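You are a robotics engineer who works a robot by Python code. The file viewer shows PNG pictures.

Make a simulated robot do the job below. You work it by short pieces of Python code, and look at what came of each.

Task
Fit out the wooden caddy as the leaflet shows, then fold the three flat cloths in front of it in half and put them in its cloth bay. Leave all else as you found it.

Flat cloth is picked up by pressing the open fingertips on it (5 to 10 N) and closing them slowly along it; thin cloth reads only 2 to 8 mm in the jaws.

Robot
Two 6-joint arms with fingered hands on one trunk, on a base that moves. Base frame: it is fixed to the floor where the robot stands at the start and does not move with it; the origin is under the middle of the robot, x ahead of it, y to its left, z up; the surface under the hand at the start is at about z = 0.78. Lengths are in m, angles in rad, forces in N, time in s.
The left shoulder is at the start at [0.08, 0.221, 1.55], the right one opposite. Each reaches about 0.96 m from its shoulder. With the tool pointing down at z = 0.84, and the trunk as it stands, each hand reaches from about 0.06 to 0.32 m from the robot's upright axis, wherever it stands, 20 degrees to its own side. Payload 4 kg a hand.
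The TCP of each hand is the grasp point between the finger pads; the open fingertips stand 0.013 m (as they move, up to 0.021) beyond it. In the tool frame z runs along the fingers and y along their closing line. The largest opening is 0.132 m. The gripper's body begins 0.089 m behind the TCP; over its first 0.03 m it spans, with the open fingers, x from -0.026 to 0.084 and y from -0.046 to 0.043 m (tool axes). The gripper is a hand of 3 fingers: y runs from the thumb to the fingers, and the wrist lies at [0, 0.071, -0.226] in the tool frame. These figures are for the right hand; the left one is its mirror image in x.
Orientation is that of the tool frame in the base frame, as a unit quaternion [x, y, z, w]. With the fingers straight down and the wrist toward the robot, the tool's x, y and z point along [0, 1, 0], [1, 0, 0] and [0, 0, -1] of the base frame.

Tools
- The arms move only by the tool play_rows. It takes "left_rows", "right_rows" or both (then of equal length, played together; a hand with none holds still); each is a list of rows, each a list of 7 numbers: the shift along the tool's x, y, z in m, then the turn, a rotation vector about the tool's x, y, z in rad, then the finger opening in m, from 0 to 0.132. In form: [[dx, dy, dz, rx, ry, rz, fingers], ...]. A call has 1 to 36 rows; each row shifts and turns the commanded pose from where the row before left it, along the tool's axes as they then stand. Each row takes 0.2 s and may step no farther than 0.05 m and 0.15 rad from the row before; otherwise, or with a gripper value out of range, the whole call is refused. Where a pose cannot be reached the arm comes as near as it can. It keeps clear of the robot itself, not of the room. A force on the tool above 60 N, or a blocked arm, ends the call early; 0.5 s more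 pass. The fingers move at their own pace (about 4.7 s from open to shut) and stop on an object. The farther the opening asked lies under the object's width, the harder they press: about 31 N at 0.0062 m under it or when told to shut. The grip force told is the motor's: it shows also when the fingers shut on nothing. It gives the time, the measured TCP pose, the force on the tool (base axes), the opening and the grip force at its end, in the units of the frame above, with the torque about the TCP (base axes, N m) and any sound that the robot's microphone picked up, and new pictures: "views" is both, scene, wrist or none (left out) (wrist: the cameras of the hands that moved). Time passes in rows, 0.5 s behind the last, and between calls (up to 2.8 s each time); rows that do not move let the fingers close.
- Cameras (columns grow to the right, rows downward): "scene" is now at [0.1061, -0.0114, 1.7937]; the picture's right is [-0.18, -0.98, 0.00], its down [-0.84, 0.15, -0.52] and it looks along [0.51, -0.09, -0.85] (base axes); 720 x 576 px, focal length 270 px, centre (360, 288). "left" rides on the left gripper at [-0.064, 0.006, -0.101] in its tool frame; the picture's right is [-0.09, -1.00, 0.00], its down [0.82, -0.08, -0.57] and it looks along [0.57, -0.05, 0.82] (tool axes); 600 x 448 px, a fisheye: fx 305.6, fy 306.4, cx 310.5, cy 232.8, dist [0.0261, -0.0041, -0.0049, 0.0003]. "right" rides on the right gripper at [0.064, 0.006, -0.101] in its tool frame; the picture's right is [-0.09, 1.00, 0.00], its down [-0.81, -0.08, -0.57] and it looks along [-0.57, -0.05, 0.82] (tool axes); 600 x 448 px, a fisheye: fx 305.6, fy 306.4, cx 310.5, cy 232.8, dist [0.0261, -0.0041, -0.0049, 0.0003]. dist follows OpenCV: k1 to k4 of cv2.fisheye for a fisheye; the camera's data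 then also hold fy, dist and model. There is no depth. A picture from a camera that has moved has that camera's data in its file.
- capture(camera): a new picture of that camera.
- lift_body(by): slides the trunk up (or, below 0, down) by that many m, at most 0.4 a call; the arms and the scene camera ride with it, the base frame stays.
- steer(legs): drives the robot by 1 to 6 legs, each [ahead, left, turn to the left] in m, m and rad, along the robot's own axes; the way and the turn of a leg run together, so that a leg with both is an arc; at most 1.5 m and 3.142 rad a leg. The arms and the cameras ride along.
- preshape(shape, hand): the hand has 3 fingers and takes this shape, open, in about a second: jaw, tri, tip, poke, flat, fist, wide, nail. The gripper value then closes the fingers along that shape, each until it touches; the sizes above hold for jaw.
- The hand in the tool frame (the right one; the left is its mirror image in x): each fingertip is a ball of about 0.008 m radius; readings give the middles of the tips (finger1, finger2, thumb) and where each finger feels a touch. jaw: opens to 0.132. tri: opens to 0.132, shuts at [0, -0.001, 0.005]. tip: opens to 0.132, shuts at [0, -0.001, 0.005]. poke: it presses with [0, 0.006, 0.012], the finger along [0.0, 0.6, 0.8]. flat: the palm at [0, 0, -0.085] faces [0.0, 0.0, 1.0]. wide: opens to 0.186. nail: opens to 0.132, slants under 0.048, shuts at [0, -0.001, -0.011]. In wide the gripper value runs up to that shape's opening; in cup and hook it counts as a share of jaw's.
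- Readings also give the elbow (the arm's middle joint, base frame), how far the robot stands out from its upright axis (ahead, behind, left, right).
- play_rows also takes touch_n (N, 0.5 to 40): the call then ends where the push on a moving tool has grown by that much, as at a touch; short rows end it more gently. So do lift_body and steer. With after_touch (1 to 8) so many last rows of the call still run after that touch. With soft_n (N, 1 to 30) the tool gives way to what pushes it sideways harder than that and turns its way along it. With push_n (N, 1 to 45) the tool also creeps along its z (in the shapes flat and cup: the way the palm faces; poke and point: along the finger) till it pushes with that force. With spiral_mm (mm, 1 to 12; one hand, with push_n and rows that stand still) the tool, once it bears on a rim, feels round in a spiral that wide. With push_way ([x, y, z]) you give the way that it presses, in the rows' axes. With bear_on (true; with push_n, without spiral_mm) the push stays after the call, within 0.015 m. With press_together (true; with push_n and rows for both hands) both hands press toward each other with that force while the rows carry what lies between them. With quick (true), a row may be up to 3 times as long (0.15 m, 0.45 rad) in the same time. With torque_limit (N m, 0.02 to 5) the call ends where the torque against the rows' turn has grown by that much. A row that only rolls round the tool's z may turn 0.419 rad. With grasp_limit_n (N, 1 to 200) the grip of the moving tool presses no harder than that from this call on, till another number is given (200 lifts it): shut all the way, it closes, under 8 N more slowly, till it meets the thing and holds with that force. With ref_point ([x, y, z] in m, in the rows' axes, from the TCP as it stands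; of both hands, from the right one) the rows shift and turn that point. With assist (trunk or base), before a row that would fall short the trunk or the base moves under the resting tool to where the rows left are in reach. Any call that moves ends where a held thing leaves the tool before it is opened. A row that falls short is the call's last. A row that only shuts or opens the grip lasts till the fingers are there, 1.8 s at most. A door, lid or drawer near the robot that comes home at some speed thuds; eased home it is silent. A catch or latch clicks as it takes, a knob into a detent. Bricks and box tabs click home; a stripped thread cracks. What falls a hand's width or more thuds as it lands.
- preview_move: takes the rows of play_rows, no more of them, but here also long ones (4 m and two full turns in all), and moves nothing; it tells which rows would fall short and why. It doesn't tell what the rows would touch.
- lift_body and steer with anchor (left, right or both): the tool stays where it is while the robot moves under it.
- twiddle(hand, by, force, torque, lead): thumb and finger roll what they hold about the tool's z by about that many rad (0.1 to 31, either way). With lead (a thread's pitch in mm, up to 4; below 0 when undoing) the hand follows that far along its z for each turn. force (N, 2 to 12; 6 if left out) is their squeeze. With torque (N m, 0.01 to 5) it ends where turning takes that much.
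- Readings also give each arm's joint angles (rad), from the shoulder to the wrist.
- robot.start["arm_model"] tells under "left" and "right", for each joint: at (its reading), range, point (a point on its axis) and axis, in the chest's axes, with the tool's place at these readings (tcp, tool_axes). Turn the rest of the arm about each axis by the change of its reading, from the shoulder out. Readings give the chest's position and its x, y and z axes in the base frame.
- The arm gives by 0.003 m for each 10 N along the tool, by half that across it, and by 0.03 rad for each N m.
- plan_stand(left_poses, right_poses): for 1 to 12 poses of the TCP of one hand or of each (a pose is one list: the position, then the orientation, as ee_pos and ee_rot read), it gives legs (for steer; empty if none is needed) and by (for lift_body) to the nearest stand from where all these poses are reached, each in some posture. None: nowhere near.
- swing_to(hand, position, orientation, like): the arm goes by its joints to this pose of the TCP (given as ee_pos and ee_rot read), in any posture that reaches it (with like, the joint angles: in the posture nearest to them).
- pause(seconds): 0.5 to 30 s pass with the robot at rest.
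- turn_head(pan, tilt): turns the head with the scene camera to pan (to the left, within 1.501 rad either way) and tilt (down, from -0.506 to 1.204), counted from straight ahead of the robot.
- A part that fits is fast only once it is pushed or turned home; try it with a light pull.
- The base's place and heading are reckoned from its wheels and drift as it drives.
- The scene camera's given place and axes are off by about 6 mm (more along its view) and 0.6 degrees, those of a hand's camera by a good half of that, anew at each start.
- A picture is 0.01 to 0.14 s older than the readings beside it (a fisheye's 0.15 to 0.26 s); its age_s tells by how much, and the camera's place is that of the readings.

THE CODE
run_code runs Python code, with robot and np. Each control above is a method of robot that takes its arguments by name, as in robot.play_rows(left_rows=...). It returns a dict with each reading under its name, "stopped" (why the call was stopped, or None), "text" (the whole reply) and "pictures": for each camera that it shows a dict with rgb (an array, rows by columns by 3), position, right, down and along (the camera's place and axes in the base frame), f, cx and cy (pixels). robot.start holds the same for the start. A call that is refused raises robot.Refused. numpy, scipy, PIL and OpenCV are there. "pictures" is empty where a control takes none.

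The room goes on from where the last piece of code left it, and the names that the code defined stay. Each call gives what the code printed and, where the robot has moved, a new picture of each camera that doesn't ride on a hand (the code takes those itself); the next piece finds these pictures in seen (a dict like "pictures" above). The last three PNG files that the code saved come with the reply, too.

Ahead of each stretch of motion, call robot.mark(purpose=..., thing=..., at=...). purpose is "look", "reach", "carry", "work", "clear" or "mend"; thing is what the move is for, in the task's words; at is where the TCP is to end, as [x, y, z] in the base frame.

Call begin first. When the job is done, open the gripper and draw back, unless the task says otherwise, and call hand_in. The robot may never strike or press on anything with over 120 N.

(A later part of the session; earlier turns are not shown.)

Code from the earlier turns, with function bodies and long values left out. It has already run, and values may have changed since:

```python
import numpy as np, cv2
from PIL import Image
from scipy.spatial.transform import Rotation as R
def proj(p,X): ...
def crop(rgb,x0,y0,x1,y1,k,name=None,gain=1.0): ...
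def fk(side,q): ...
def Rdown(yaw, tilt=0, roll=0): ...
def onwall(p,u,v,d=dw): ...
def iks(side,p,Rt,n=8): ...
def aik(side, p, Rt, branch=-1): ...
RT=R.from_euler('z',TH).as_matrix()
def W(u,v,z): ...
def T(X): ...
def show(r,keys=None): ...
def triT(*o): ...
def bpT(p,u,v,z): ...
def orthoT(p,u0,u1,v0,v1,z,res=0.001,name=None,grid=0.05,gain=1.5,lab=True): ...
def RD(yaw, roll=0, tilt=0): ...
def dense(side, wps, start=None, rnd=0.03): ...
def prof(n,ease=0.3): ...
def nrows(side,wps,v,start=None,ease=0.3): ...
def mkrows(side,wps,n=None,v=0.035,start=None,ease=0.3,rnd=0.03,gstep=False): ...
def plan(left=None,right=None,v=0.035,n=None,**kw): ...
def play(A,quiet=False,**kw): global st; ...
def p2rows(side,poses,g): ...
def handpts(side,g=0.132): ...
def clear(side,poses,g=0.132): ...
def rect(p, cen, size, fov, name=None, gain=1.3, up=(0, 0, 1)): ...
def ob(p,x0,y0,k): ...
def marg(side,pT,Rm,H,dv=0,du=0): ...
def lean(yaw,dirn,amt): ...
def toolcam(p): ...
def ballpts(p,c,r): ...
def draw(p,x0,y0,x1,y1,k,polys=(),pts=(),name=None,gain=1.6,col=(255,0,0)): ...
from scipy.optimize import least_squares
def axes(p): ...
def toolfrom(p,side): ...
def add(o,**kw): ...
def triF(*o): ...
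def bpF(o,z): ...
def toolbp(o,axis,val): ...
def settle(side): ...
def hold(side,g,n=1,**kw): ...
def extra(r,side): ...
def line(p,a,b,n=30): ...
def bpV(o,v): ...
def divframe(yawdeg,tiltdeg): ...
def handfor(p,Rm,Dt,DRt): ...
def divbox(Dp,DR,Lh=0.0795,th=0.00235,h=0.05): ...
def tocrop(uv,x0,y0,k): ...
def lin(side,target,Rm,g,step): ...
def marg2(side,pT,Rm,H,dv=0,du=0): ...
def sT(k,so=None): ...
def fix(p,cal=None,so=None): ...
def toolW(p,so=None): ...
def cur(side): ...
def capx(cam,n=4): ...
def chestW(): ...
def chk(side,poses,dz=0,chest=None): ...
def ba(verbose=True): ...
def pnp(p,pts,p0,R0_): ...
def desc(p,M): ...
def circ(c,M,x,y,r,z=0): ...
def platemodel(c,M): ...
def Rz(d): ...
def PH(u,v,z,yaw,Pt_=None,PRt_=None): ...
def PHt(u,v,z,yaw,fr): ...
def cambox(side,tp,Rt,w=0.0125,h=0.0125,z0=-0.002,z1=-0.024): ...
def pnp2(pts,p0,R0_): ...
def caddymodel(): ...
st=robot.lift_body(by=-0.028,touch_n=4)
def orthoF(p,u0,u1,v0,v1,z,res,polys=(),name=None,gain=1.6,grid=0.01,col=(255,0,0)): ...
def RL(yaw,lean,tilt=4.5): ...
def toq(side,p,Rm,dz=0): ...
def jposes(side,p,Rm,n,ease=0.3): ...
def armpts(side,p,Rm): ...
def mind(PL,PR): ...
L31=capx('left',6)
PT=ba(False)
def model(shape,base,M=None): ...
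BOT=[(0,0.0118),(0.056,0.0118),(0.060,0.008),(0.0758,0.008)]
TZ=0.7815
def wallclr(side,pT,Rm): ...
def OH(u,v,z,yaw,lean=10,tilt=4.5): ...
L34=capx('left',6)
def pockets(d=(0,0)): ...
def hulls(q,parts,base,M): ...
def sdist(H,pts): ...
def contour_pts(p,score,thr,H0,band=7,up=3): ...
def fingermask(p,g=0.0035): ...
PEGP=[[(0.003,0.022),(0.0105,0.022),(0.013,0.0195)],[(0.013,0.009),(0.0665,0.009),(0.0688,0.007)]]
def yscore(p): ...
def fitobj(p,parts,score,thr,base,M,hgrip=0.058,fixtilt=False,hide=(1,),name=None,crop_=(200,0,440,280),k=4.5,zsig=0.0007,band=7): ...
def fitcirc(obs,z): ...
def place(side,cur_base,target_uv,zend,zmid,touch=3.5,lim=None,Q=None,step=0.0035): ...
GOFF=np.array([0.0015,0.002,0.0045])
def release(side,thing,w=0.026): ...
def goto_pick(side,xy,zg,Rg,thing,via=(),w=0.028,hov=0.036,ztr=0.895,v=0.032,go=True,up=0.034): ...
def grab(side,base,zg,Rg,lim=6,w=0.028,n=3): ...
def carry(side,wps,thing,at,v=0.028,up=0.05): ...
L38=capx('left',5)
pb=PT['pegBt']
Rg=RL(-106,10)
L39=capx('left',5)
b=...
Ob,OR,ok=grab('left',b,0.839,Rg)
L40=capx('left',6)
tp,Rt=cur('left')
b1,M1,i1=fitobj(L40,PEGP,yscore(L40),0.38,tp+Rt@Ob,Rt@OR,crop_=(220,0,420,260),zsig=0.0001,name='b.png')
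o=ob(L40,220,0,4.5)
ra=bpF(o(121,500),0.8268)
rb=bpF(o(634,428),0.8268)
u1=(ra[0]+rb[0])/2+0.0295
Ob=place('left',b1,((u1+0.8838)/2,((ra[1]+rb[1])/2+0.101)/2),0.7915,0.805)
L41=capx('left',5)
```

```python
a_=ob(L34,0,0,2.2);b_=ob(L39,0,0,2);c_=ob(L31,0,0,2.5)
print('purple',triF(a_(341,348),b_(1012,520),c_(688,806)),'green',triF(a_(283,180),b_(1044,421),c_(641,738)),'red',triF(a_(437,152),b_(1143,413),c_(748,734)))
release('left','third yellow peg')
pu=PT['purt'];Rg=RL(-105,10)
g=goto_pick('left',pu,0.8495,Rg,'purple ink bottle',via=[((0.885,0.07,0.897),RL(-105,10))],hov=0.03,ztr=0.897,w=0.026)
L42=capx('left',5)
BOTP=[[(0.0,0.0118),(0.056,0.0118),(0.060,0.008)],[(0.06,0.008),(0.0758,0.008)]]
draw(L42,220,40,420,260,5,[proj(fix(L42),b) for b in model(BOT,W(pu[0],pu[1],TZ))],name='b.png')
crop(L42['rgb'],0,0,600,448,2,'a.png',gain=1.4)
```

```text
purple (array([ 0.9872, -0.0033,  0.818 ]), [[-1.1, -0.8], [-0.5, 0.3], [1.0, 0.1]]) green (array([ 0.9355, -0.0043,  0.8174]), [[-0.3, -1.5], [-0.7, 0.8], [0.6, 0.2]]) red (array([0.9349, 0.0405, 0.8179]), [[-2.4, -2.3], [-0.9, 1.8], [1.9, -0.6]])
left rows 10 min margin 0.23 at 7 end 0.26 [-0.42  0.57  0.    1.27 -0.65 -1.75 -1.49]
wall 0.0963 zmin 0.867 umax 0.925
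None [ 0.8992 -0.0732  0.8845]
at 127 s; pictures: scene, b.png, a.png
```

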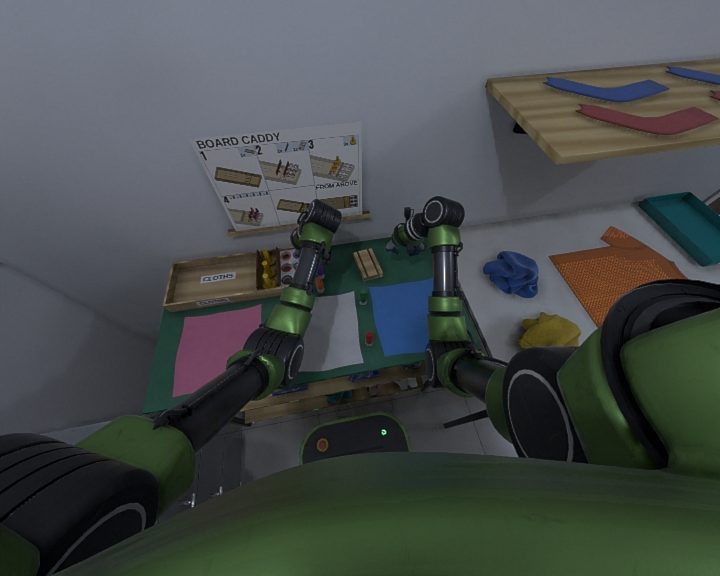

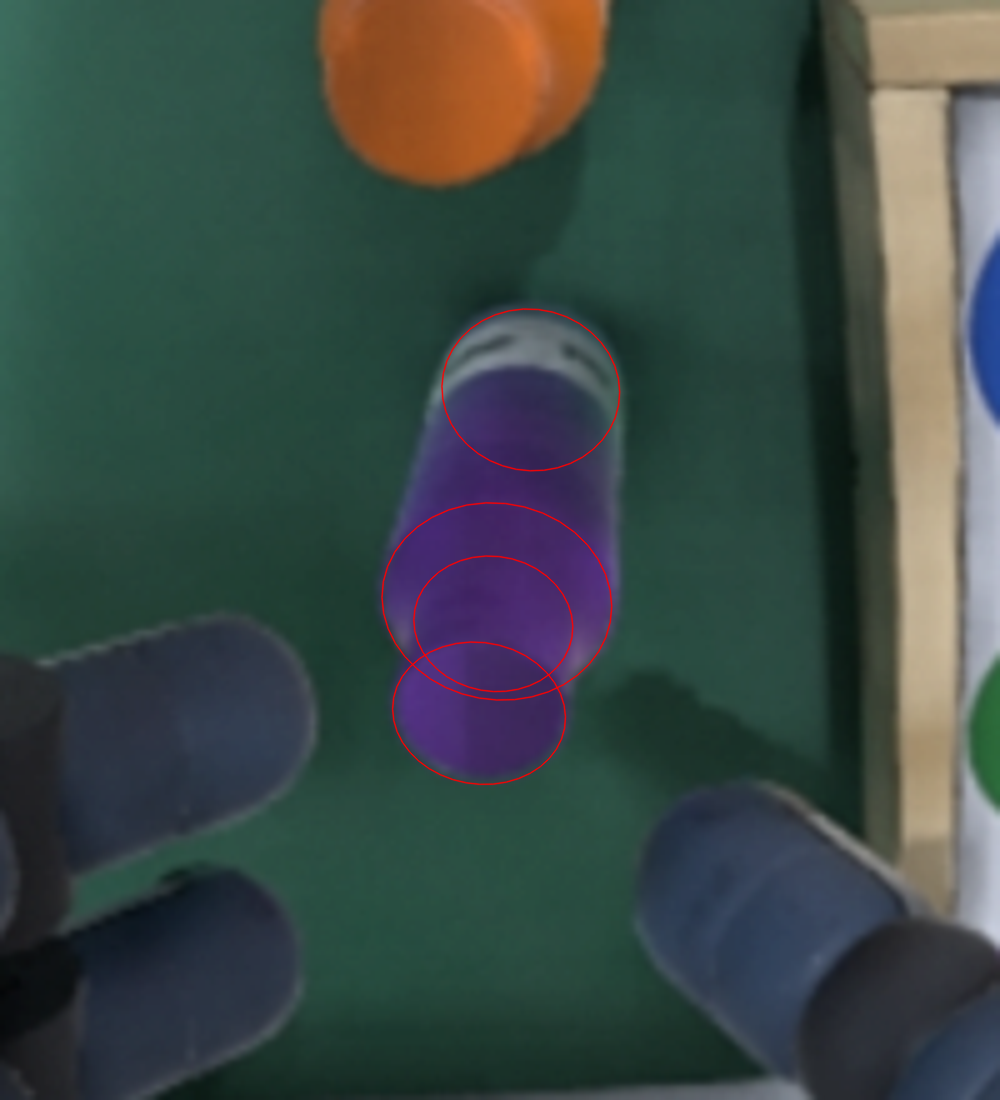

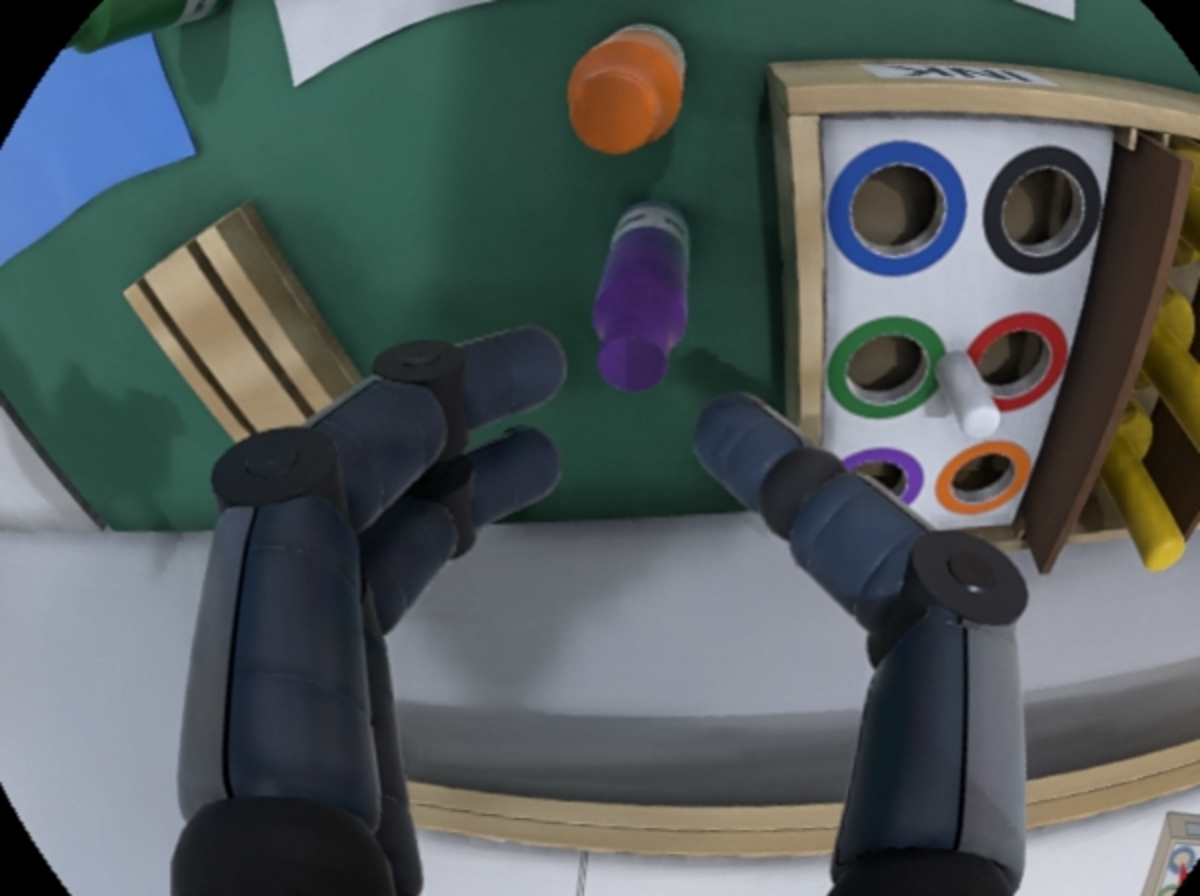

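```python
BOT=[(0,0.012),(0.056,0.012),(0.060,0.008),(0.0758,0.008)]
HOLE={'p':(0.987,-0.0036),'o':(0.9866,0.0405),'g':(0.9353,-0.0042),'r':(0.935,0.040),'b':(0.8836,-0.0047),'k':(0.8833,0.0395)}
Ob,OR,ok=grab('left',W(pu[0]-0.0003,pu[1]+0.0004,TZ),0.8497,Rg,lim=5,w=0.026)
L43=capx('left',3)
hx,hy=HOLE['p']
if ok:
    carry('left',[OH(0.93,-0.055,0.842,-102),OH(hx-0.002,hy-0.002,0.84,-97),OH(hx-0.001,hy,0.829,-97)],'purple ink bottle',OH(hx,hy,0.793,-97)[0],up=0.048,v=0.022)
L44=capx('left',6);tp,Rt=cur('left');print(T(tp+Rt@Ob))
def rings(ks='pogrbk',d=(0,0)): return [circ(W(HOLE[k][0]+d[0],HOLE[k][1]+d[1],0.818),RT,0,0,r) for k in ks for r in (0.013,0.0193)]
def viewb(p,name='a.png',c=(220,20,440,270),k=5.5,gain=1.5):
    tp,Rt=toolW(p);q=fix(p);im=draw(p,*c,k,[proj(q,b) for b in model(BOT,tp+Rt@Ob,Rt@OR)],gain=gain,col=(255,255,0)).copy()
    for P_ in rings():
        z=((proj(q,P_)+0.5-[c[0],c[1]])*k*16).astype(np.int32); cv2.polylines(im,[z],False,(0,255,255),1,cv2.LINE_AA,4)
    Image.fromarray(im).save(name)
viewb(L44)
```

```text
left rows 3 min margin 0.28 at 0 end 0.32 [-0.42  0.56  0.    1.21 -0.65 -1.69 -1.45]
grip 0.0075 3.3 [[-0.0072, 0.0117, 0.0141], [0.0075, 0.0079, 0.0035], [0.0, -0.0052, 0.0055]] [[-0.0119, 0.0133, 0.0052], [0.0127, 0.0116, 0.0056], [-0.0002, -0.0123, 0.0041]]
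left rows 10 min margin 0.23 at 3 end 0.36 [-0.27  0.79  0.    0.93 -0.64 -1.65 -1.43]
wall 0.0153
[[0.901, -0.075, 0.788], [0.901, -0.075, 0.802], [0.902, -0.074, 0.822], [0.913, -0.067, 0.835], [0.93, -0.055, 0.84], [0.946, -0.041, 0.841], [0.962, -0.026, 0.841], [0.978, -0.012, 0.84], [0.985, -0.005, 0.836], [0.986, -0.004, 0.829]]
None [[-0.0057, 0.0091, 0.009], [0.0071, 0.0078, 0.0034], [0.0003, -0.0046, 0.005]] [[-0.0117, 0.0126, 0.0039], [0.0121, 0.0117, 0.0049], [-0.0002, -0.0123, 0.0041]]
[ 0.98609021 -0.00310616  0.82961895]
at 132 s; pictures: scene, a.png
```

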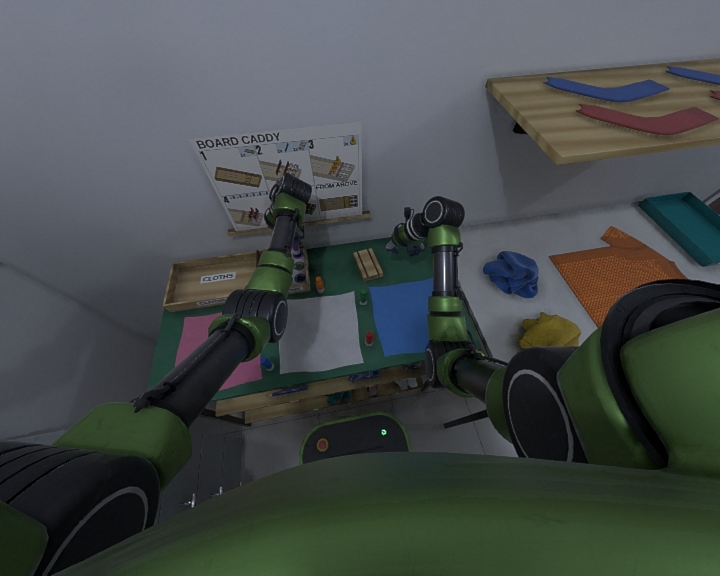

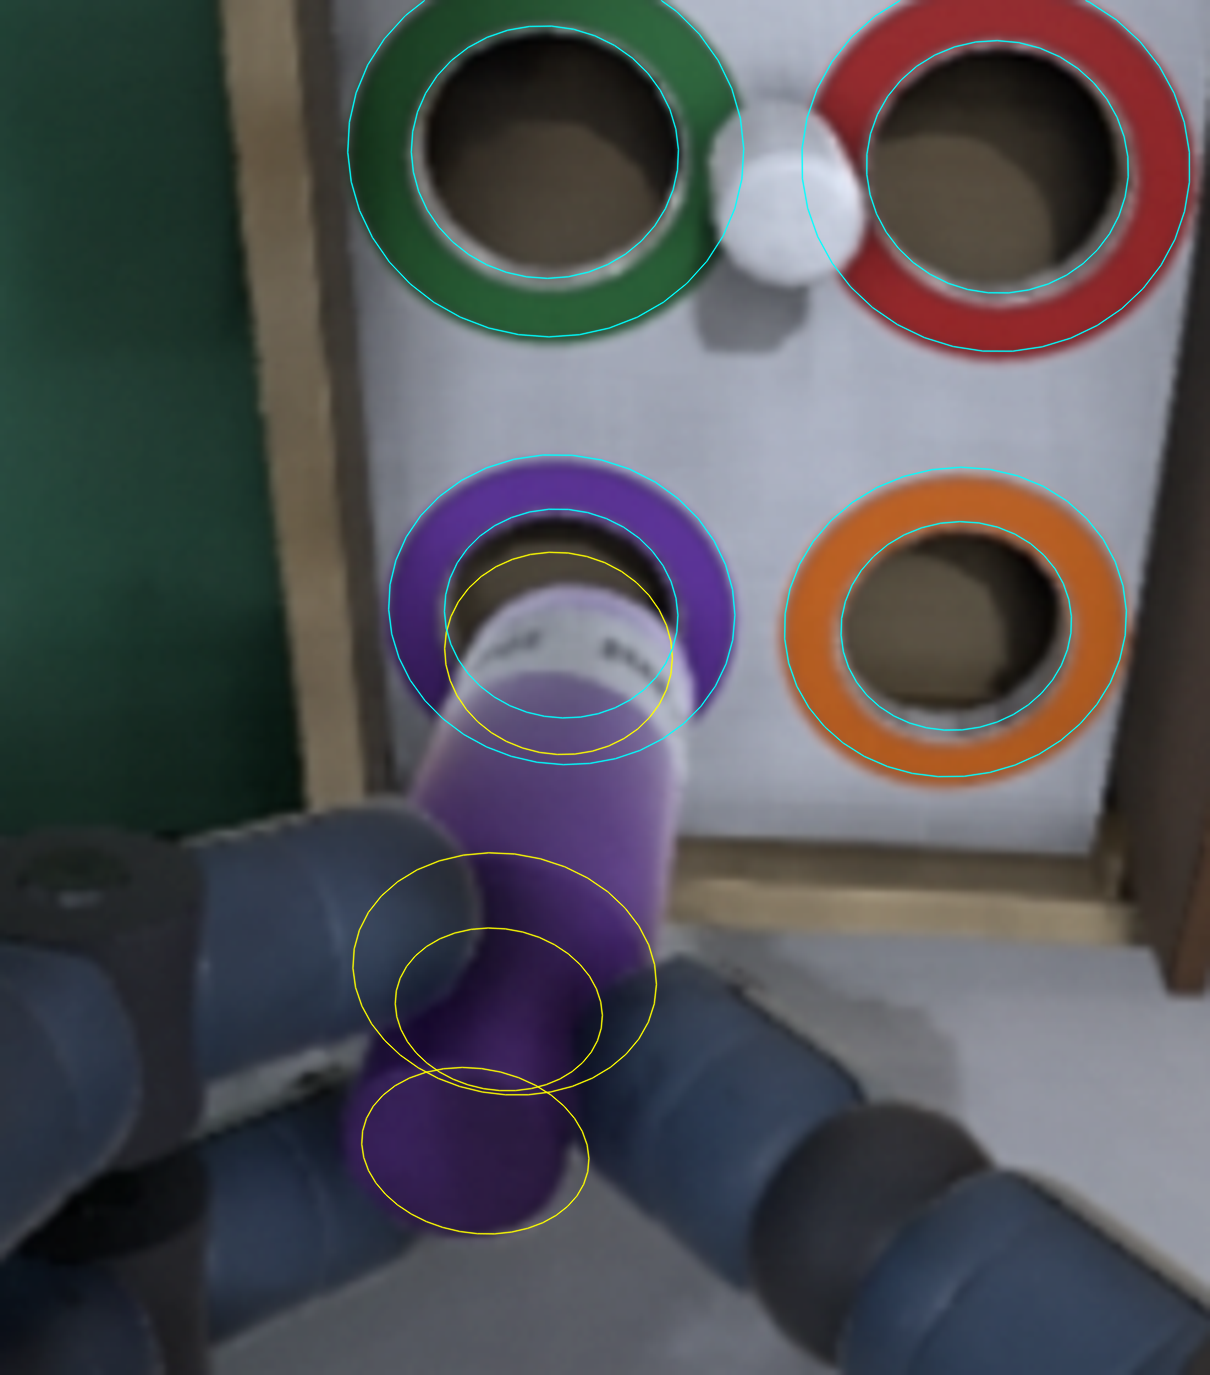

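```python
BOTP=[[(0.0005,0.012),(0.056,0.012),(0.060,0.008)],[(0.06,0.008),(0.0758,0.008)]]
def fitpts(p,parts,obs,base,M,hgrip=0.068,zsig=0.0002,name='b.png',c=(220,20,440,270),k=5.5):
    q=fix(p);pts=np.array([x[1:] for x in obs])
    def pose(x):
        M2=R.from_rotvec([x[3],x[4],0]).as_matrix()@M; return base+M[:,2]*hgrip+x[:3]-M2[:,2]*hgrip,M2
    f=lambda x:np.r_[sdist(hulls(q,parts,*pose(x)),pts)/0.6,x[2]/zsig,x[3:]/0.2]
    s=least_squares(f,np.zeros(5),x_scale=[1e-3,1e-3,1e-3,1e-2,1e-2],jac=lambda x:np.stack([(f(x+d)-f(x-d))/(2*d.max()) for d in np.diag([2e-4,2e-4,2e-4,3e-3,3e-3])],1),max_nfev=30)
    b,M2=pose(s.x);H=hulls(q,parts,b,M2)
    print('base',T(b).round(4),'axis lean deg',np.degrees(T(M2[:,2])[:2]).round(1),sdist(H,pts).round(1))
    draw(p,*c,k,[np.vstack([h[:,0],h[:1,0]]) for h in H],pts,gain=1.5,name=name);return b,M2
o=ob(L44,220,20,5.5);tp,Rt=toolW(L44)
b1,M1=fitpts(L44,BOTP,[o(*xy) for xy in [(575,583),(500,607),(650,608),(466,652),(692,685),(415,790),(686,780),(668,900),(342,1130),(370,1208),(460,1238),(545,1200),(568,1140)]],tp+Rt@Ob,Rt@OR)
print(fitcirc([o(*xy) for xy in [(555,457),(440,500),(387,610),(420,700),(680,505),(738,615),(710,700)]],0.818))
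print(fitcirc([o(*xy) for xy in [(955,472),(840,515),(780,630),(830,750),(945,787),(1080,735),(1130,620),(1080,515)]],0.818))
```

```text
base [ 9.893e-01 -7.000e-04  8.298e-01] axis lean deg [-2.4 -3.7] [ 0.2 -0.3  0.1 -0.9  0.3  0.2 -0.9 -1.   0.7 -0.7  0.1  1.   0. ]
(array([ 0.9876, -0.0035]), np.float64(0.0195), array([ 0.0001, -0.0001,  0.0001, -0.    , -0.0002,  0.0002, -0.0001]))
(array([0.9877, 0.0405]), np.float64(0.0198), array([-0.    , -0.0001, -0.0001,  0.0003, -0.0002, -0.0001,  0.0001,
        0.0001]))
at 132 s; pictures: b.png
```

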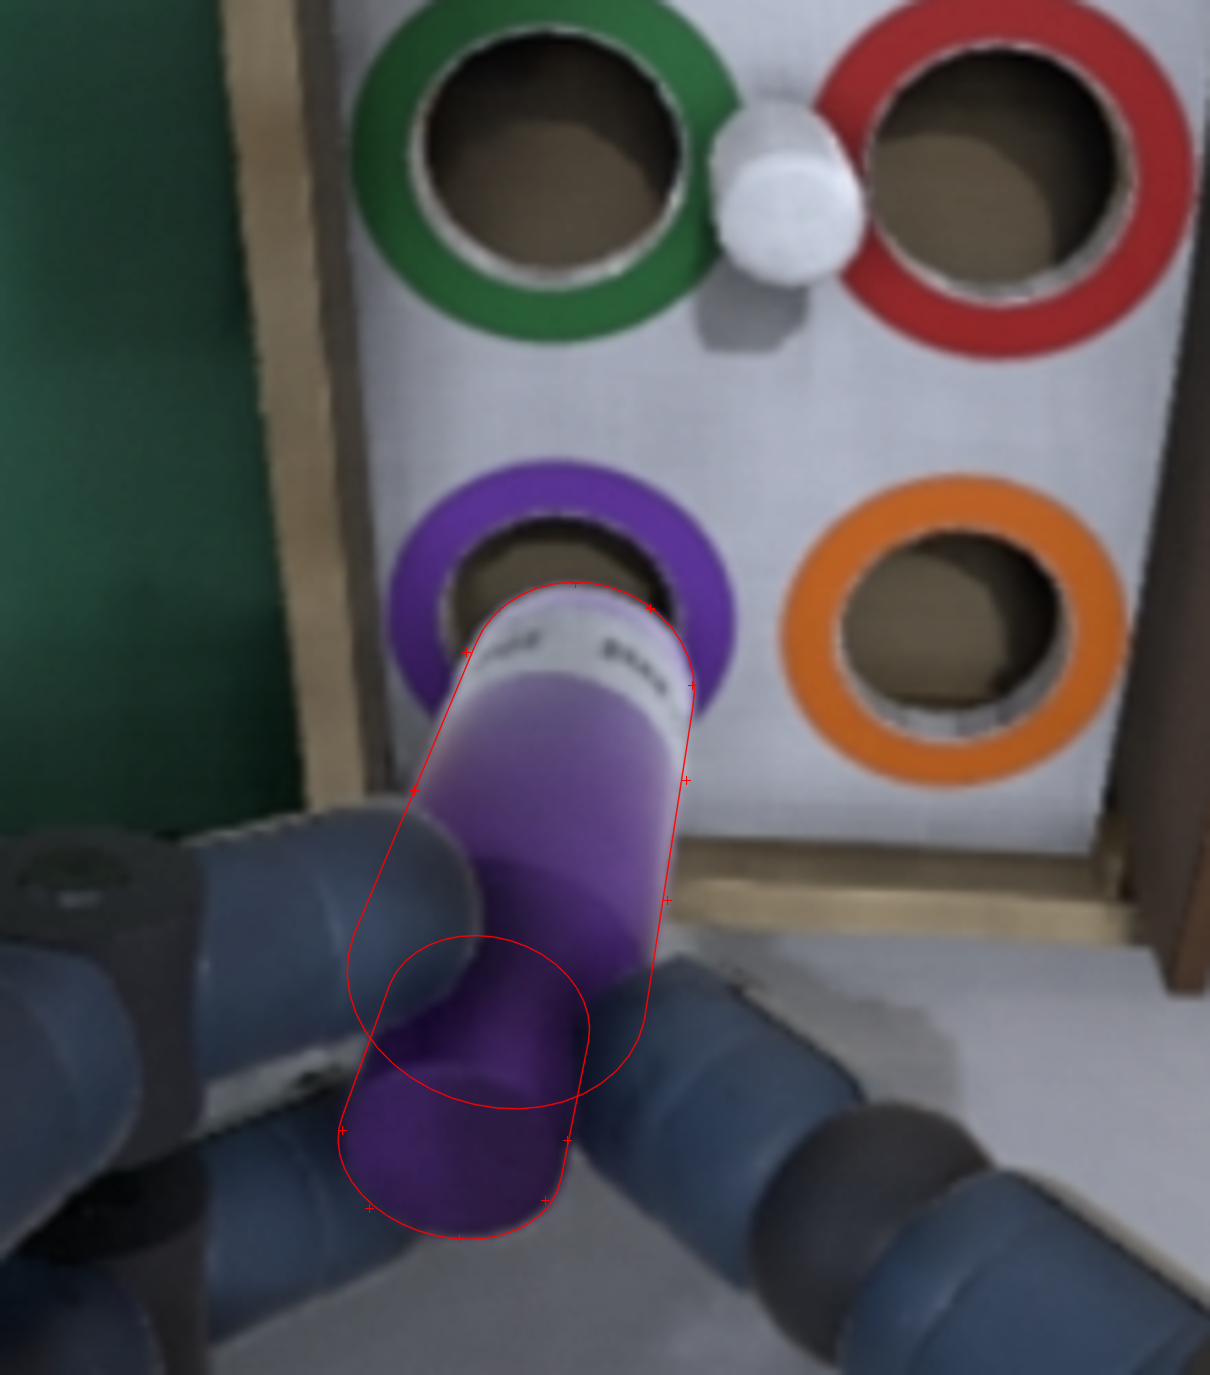

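```python
def upr(M):
    a=M[:,2];ax=np.cross(a,[0,0,1.]);s=np.linalg.norm(ax);return R.from_rotvec(ax/max(s,1e-9)*np.arcsin(s)).as_matrix()
Q=upr(M1);tp,Rt=cur('left');print([wallclr('left',T(W(0.9876,-0.0035,z)+Q@(tp-b1)),Q@Rt) for z in (0.793,0.81,0.825)])
OR=Rt.T@M1
Ob=place('left',b1,(0.9876,-0.0035),0.7915,0.824,touch=3,Q=Q,step=0.004)
L45=capx('left',5);viewb(L45)
```

```text
[0.0174, 0.0161, 0.0138]
None [0.9, -1.0, 2.1] [[-0.0062, 0.01, 0.0106], [0.0067, 0.0083, 0.0042], [0.0007, -0.0053, 0.0044]] base now [ 0.9878 -0.0042  0.7932]
at 135 s; pictures: scene, a.png
```

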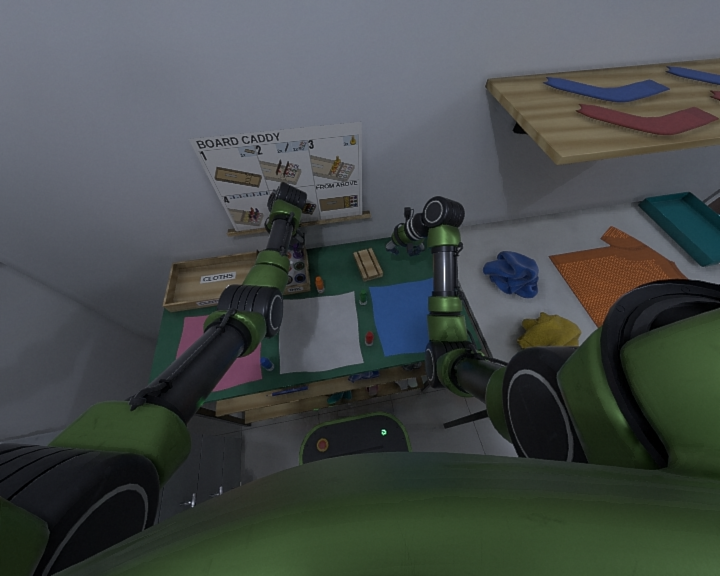

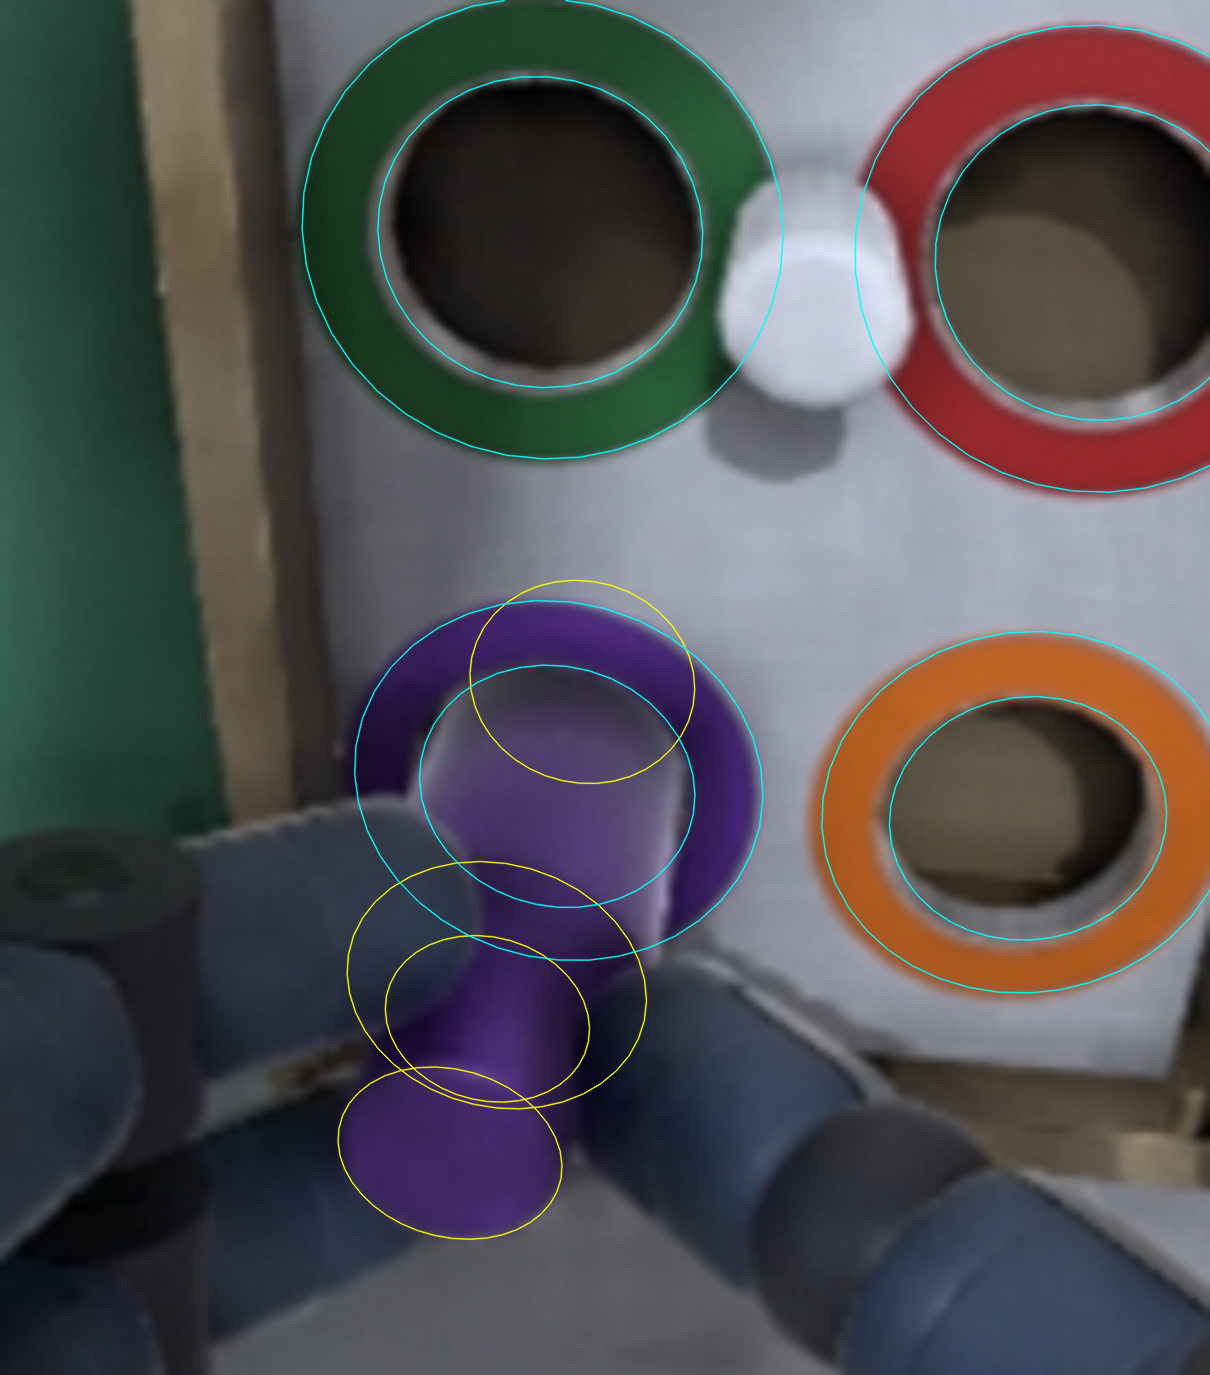

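```python
import inspect
print(GOFF,TZ,BOT)
for k in ['orgt','grnt','redt','blut','blkt']: print(k,T(PT[k]).round(4))
print(HOLE)
oxy=T(PT['orgt'])[:2]
for yaw in (-105,-110,-115,-120):
    print(yaw,[marg2('left',(oxy[0],oxy[1],z),RL(yaw,10),1.349,dv=-0.098-0.049,du=0.02)[1].round(2) for z in (0.85,0.88,0.91)], [marg2('left',(0.9877,0.04,z),RL(yaw,10),1.349,dv=-0.098-0.049,du=0.02)[1].round(2) for z in (0.865,0.9,0.93)], wallclr('left',(0.9877,0.04,0.865),RL(yaw,10)))
S=capx('scene',3) if False else robot.capture(camera='scene')['pictures']['scene']
crop(S['rgb'],150,100,570,400,3,'a.png',1.2)
```

```text
[0.0015 0.002  0.0045] 0.7815 [(0, 0.012), (0.056, 0.012), (0.06, 0.008), (0.0758, 0.008)]
orgt [ 0.836  -0.1442  0.8574]
grnt [ 0.75   -0.2733  0.8568]
redt [ 0.6085 -0.252   0.857 ]
blut [0.6125 0.0524 0.857 ]
blkt [0.7149 0.0488 0.8569]
{'p': (0.987, -0.0036), 'o': (0.9866, 0.0405), 'g': (0.9353, -0.0042), 'r': (0.935, 0.04), 'b': (0.8836, -0.0047), 'k': (0.8833, 0.0395)}
-105 [np.float64(0.21), np.float64(0.14), np.float64(0.08)] [np.float64(0.55), np.float64(0.46), np.float64(0.4)] 0.0128
-110 [np.float64(0.25), np.float64(0.19), np.float64(0.13)] [np.float64(0.59), np.float64(0.51), np.float64(0.44)] 0.0085
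-115 [np.float64(0.3), np.float64(0.24), np.float64(0.17)] [np.float64(0.63), np.float64(0.55), np.float64(0.48)] 0.0043
-120 [np.float64(0.35), np.float64(0.28), np.float64(0.22)] [np.float64(0.67), np.float64(0.59), np.float64(0.52)] 0.0001
at 135 s; pictures: a.png
```

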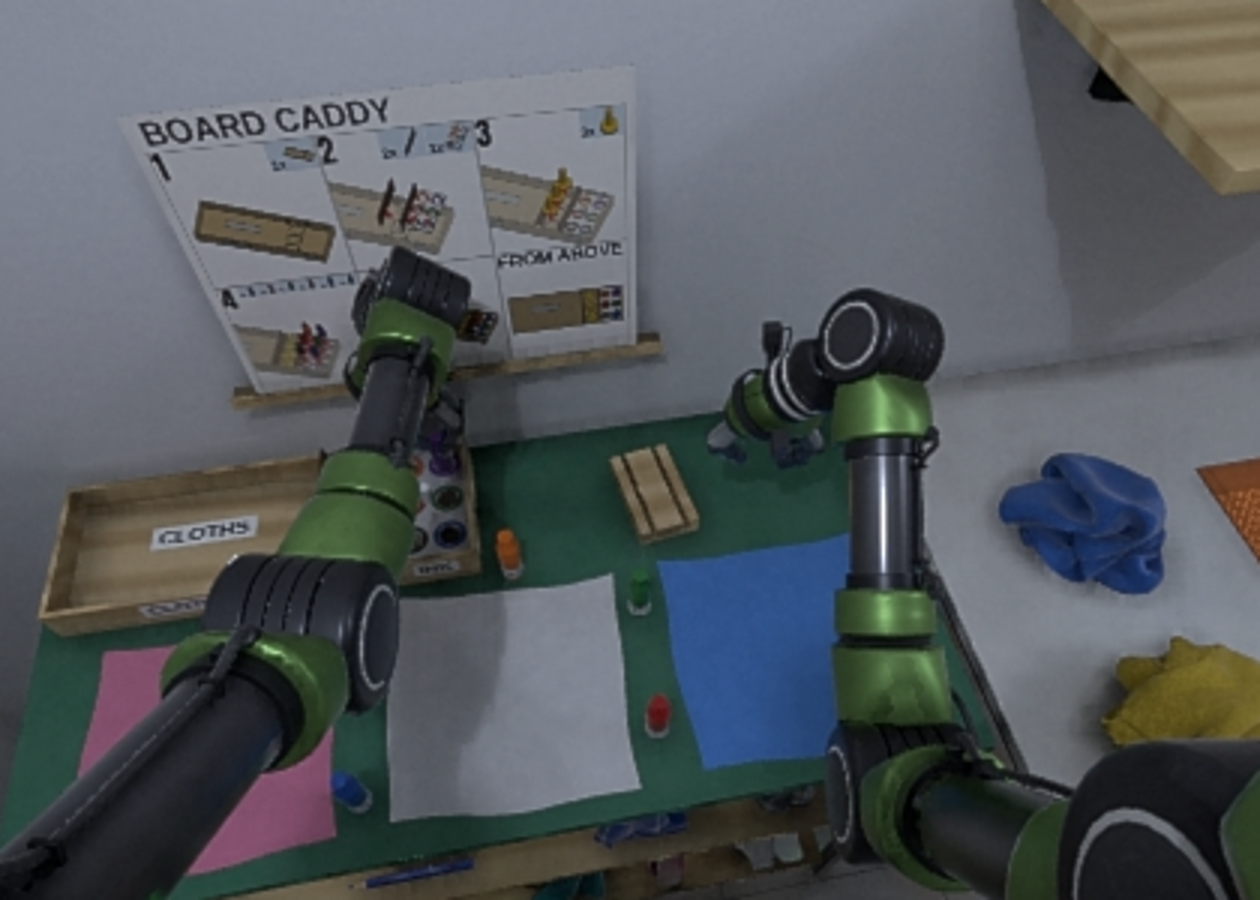

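```python
print(PT['orgt'])
oxy=PT['orgt'][:2]
print([(yaw,[marg2('left',(oxy[0],oxy[1],z),RL(yaw,10),1.349,dv=-0.098-0.049,du=0.02)[1].round(2) for z in (0.85,0.88,0.91)]) for yaw in (-97,-105,-110)])
release('left','purple ink bottle',w=0.026)
print(st['stopped'],st['left_grip_width'],st.get('left_touch'),st['left_force'])
Rg=RL(-102,10)
g=goto_pick('left',oxy,0.8507,Rg,'orange ink bottle',via=[],w=0.026,hov=0.03,ztr=0.895,up=0.03,go=False)
```

```text
[ 0.84542419 -0.0701691   0.85741214]
[(-97, [np.float64(0.17), np.float64(0.1), np.float64(0.04)]), (-105, [np.float64(0.24), np.float64(0.18), np.float64(0.12)]), (-110, [np.float64(0.29), np.float64(0.23), np.float64(0.17)])]
None 0.0268 None [0.8, -1.1, 1.1]
left rows 8 min margin 0.12 at 6 end 0.13 [-0.46  0.43  0.    1.51 -0.68 -1.87 -1.48]
wall 0.0169 zmin 0.868 umax 0.945
at 137 s; pictures: scene
```

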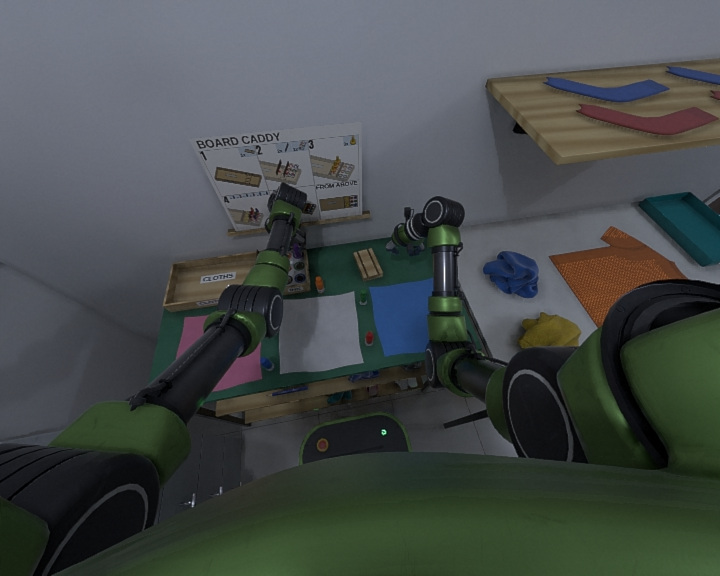

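```python
Rg=RL(-102,10)
g=goto_pick('left',oxy,0.8507,Rg,'orange ink bottle',via=[],w=0.026,hov=0.03,ztr=0.897,up=0.038)
L=capx('left',4);q=fix(L)
draw(L,200,20,460,300,4.5,[proj(q,b) for b in model(BOT,W(oxy[0],oxy[1],TZ))],name='a.png',gain=1.5)
S=seen['scene'] if 'scene' in seen else None
```

```text
left rows 9 min margin 0.12 at 7 end 0.13 [-0.46  0.43  0.    1.51 -0.68 -1.87 -1.48]
wall 0.0167 zmin 0.868 umax 0.960
None [ 0.8434 -0.0677  0.8845]
at 139 s; pictures: scene, a.png
```

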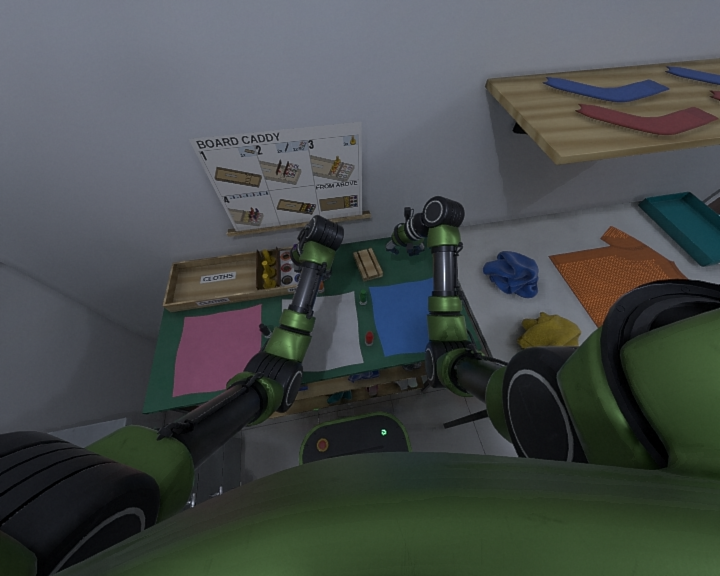

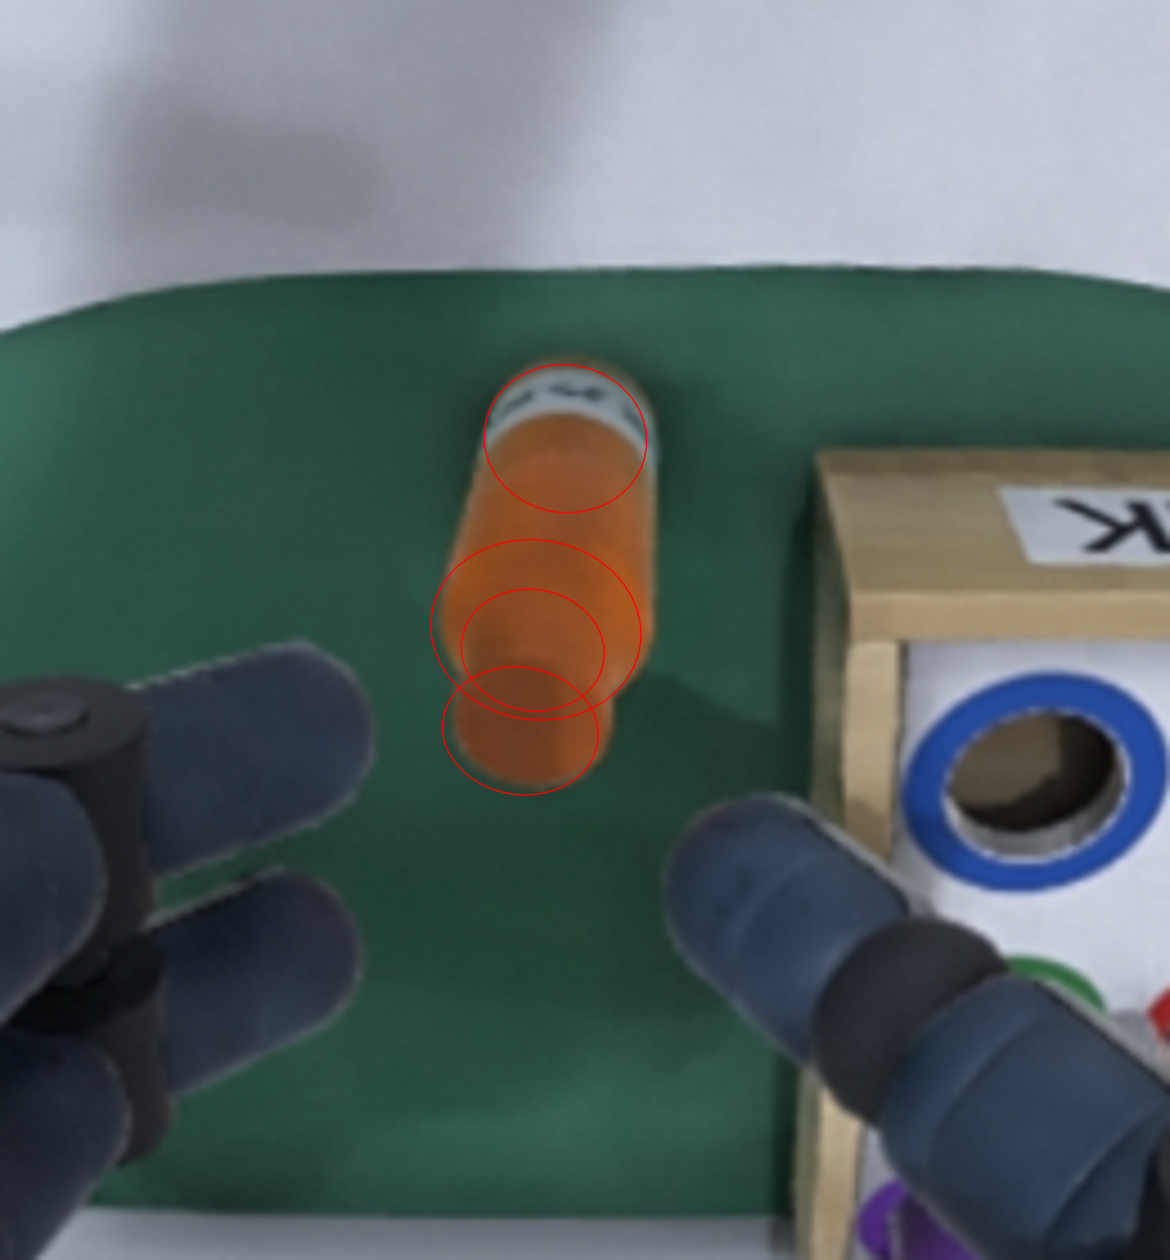

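```python
o=ob(L,200,20,4.5)
b0,M0=fitpts(L,BOTP,[o(455,715),o(470,760),o(530,786),o(590,765),o(612,715),o(441,610),o(654,625),o(465,505),o(657,470),o(570,358),o(490,410)],W(oxy[0],oxy[1],TZ),RT,c=(200,20,460,300),k=4.5)
cap=T(b0+M0[:,2]*0.068);print(cap)
```

```text
base [ 0.8441 -0.069   0.7815] axis lean deg [0.2 0.2] [ 0.2 -0.4 -0.1  0.4 -0.1  0.1 -0.5 -0.5 -0.8  0.3 -0.6]
[ 0.84431065 -0.06876831  0.84952743]
at 139 s; pictures: b.png
```

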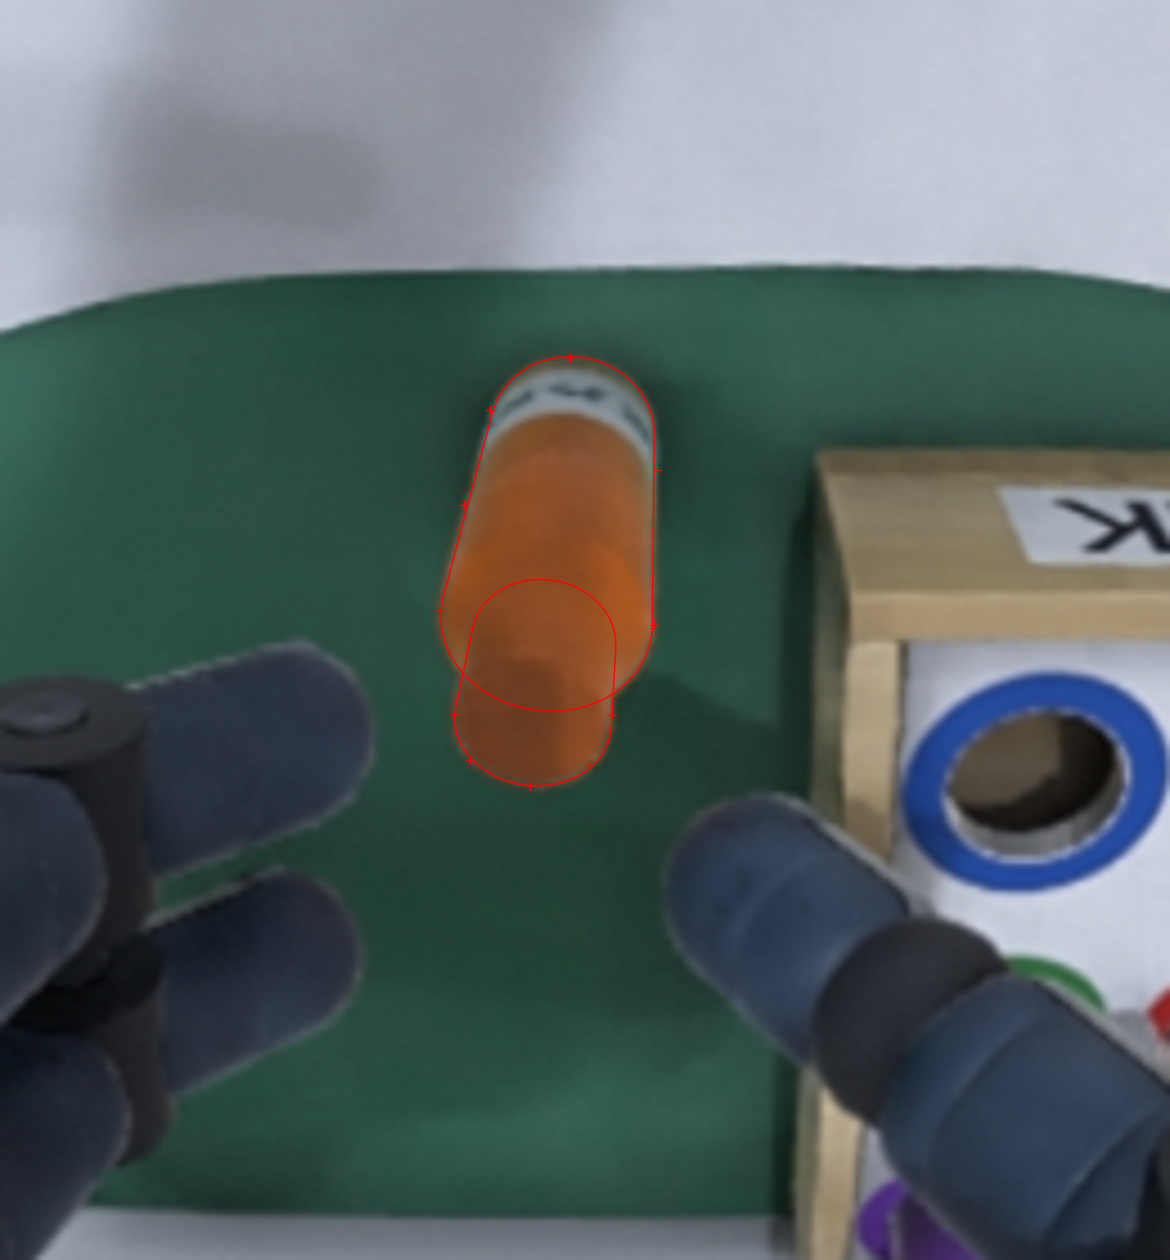

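```python
robot.mark(purpose='reach',thing='orange ink bottle',at=W(0.8443,-0.0688,0.855).tolist())
Ob,OR,ok=grab('left',W(0.8443,-0.0688,TZ),0.8507,Rg,lim=5,w=0.026)
print(ok)
if ok:
    hx,hy=0.9877,0.0400
    carry('left',[OH(0.875,-0.02,0.848,-102),OH(0.925,0.036,0.853,-100),OH(0.972,0.039,0.848,-97),OH(hx-0.001,hy,0.829,-97)],'orange ink bottle',OH(hx,hy,0.793,-97)[0],up=0.052,v=0.024)
    L=capx('left',6);viewb(L)
```

```text
left rows 3 min margin 0.15 at 0 end 0.2 [-0.46  0.41  0.    1.45 -0.66 -1.81 -1.44]
grip 0.0046 3.8 [[-0.0065, 0.0071, 0.0088], [0.0072, 0.0069, 0.0046], [0.0, -0.006, 0.0053]] [[-0.0115, 0.0113, 0.0057], [0.0118, 0.0107, 0.0065], [-0.0002, -0.0124, 0.0038]]
True
left rows 14 min margin 0.1 at 3 end 0.38 [-0.2   0.76  0.    1.   -0.64 -1.63 -1.5 ]
wall 0.0135
[[0.844, -0.069, 0.788], [0.844, -0.069, 0.8], [0.845, -0.068, 0.817], [0.849, -0.061, 0.833], [0.86, -0.044, 0.841], [0.872, -0.025, 0.846], [0.887, -0.007, 0.849], [0.902, 0.01, 0.851], [0.918, 0.027, 0.852], [0.938, 0.036, 0.851], [0.96, 0.038, 0.849], [0.975, 0.039, 0.843], [0.983, 0.04, 0.834], [0.987, 0.04, 0.829]]
None [[-0.0061, 0.0069, 0.0078], [0.0073, 0.0068, 0.0051], [-0.0003, -0.0057, 0.0051]] [[-0.0115, 0.0113, 0.0057], [0.012, 0.0096, 0.0063], [-0.0002, -0.0124, 0.0038]]
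Traceback (most recent call last):
  File "code91", line 8, in <module>
    L=capx('left',6);viewb(L)
  File "code46", line 13, in capx
    p=cap(cam,n);p['cam']=cam;p['stand']=STAND
TypeError: 'numpy.ndarray' object is not callable
at 145 s; pictures: scene
```

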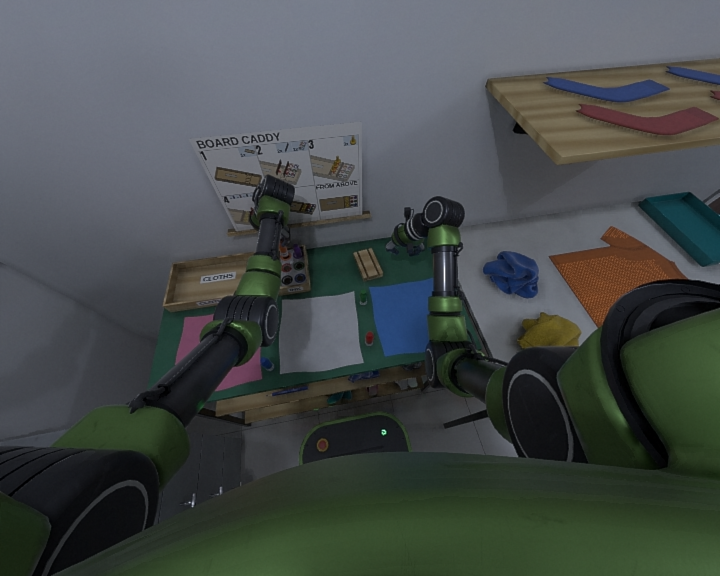

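```python
def cap(cam,n=1):
    ps=[robot.capture(camera=cam)['pictures'][cam] for _ in range(n)]
    p=dict(ps[-1]); p['rgb']=np.clip(np.mean([x['rgb'].astype(np.float32) for x in ps],0)+0.5,0,255).astype(np.uint8); return p
print(L['rgb'].dtype, L.keys())
L=capx('left',6);viewb(L)
```

```text
uint8 dict_keys(['position', 'right', 'down', 'along', 'f', 'cx', 'cy', 'fy', 'dist', 'model', 'age_s', 'rgb', 'cam', 'stand', 'tips'])
at 145 s; pictures: a.png
```

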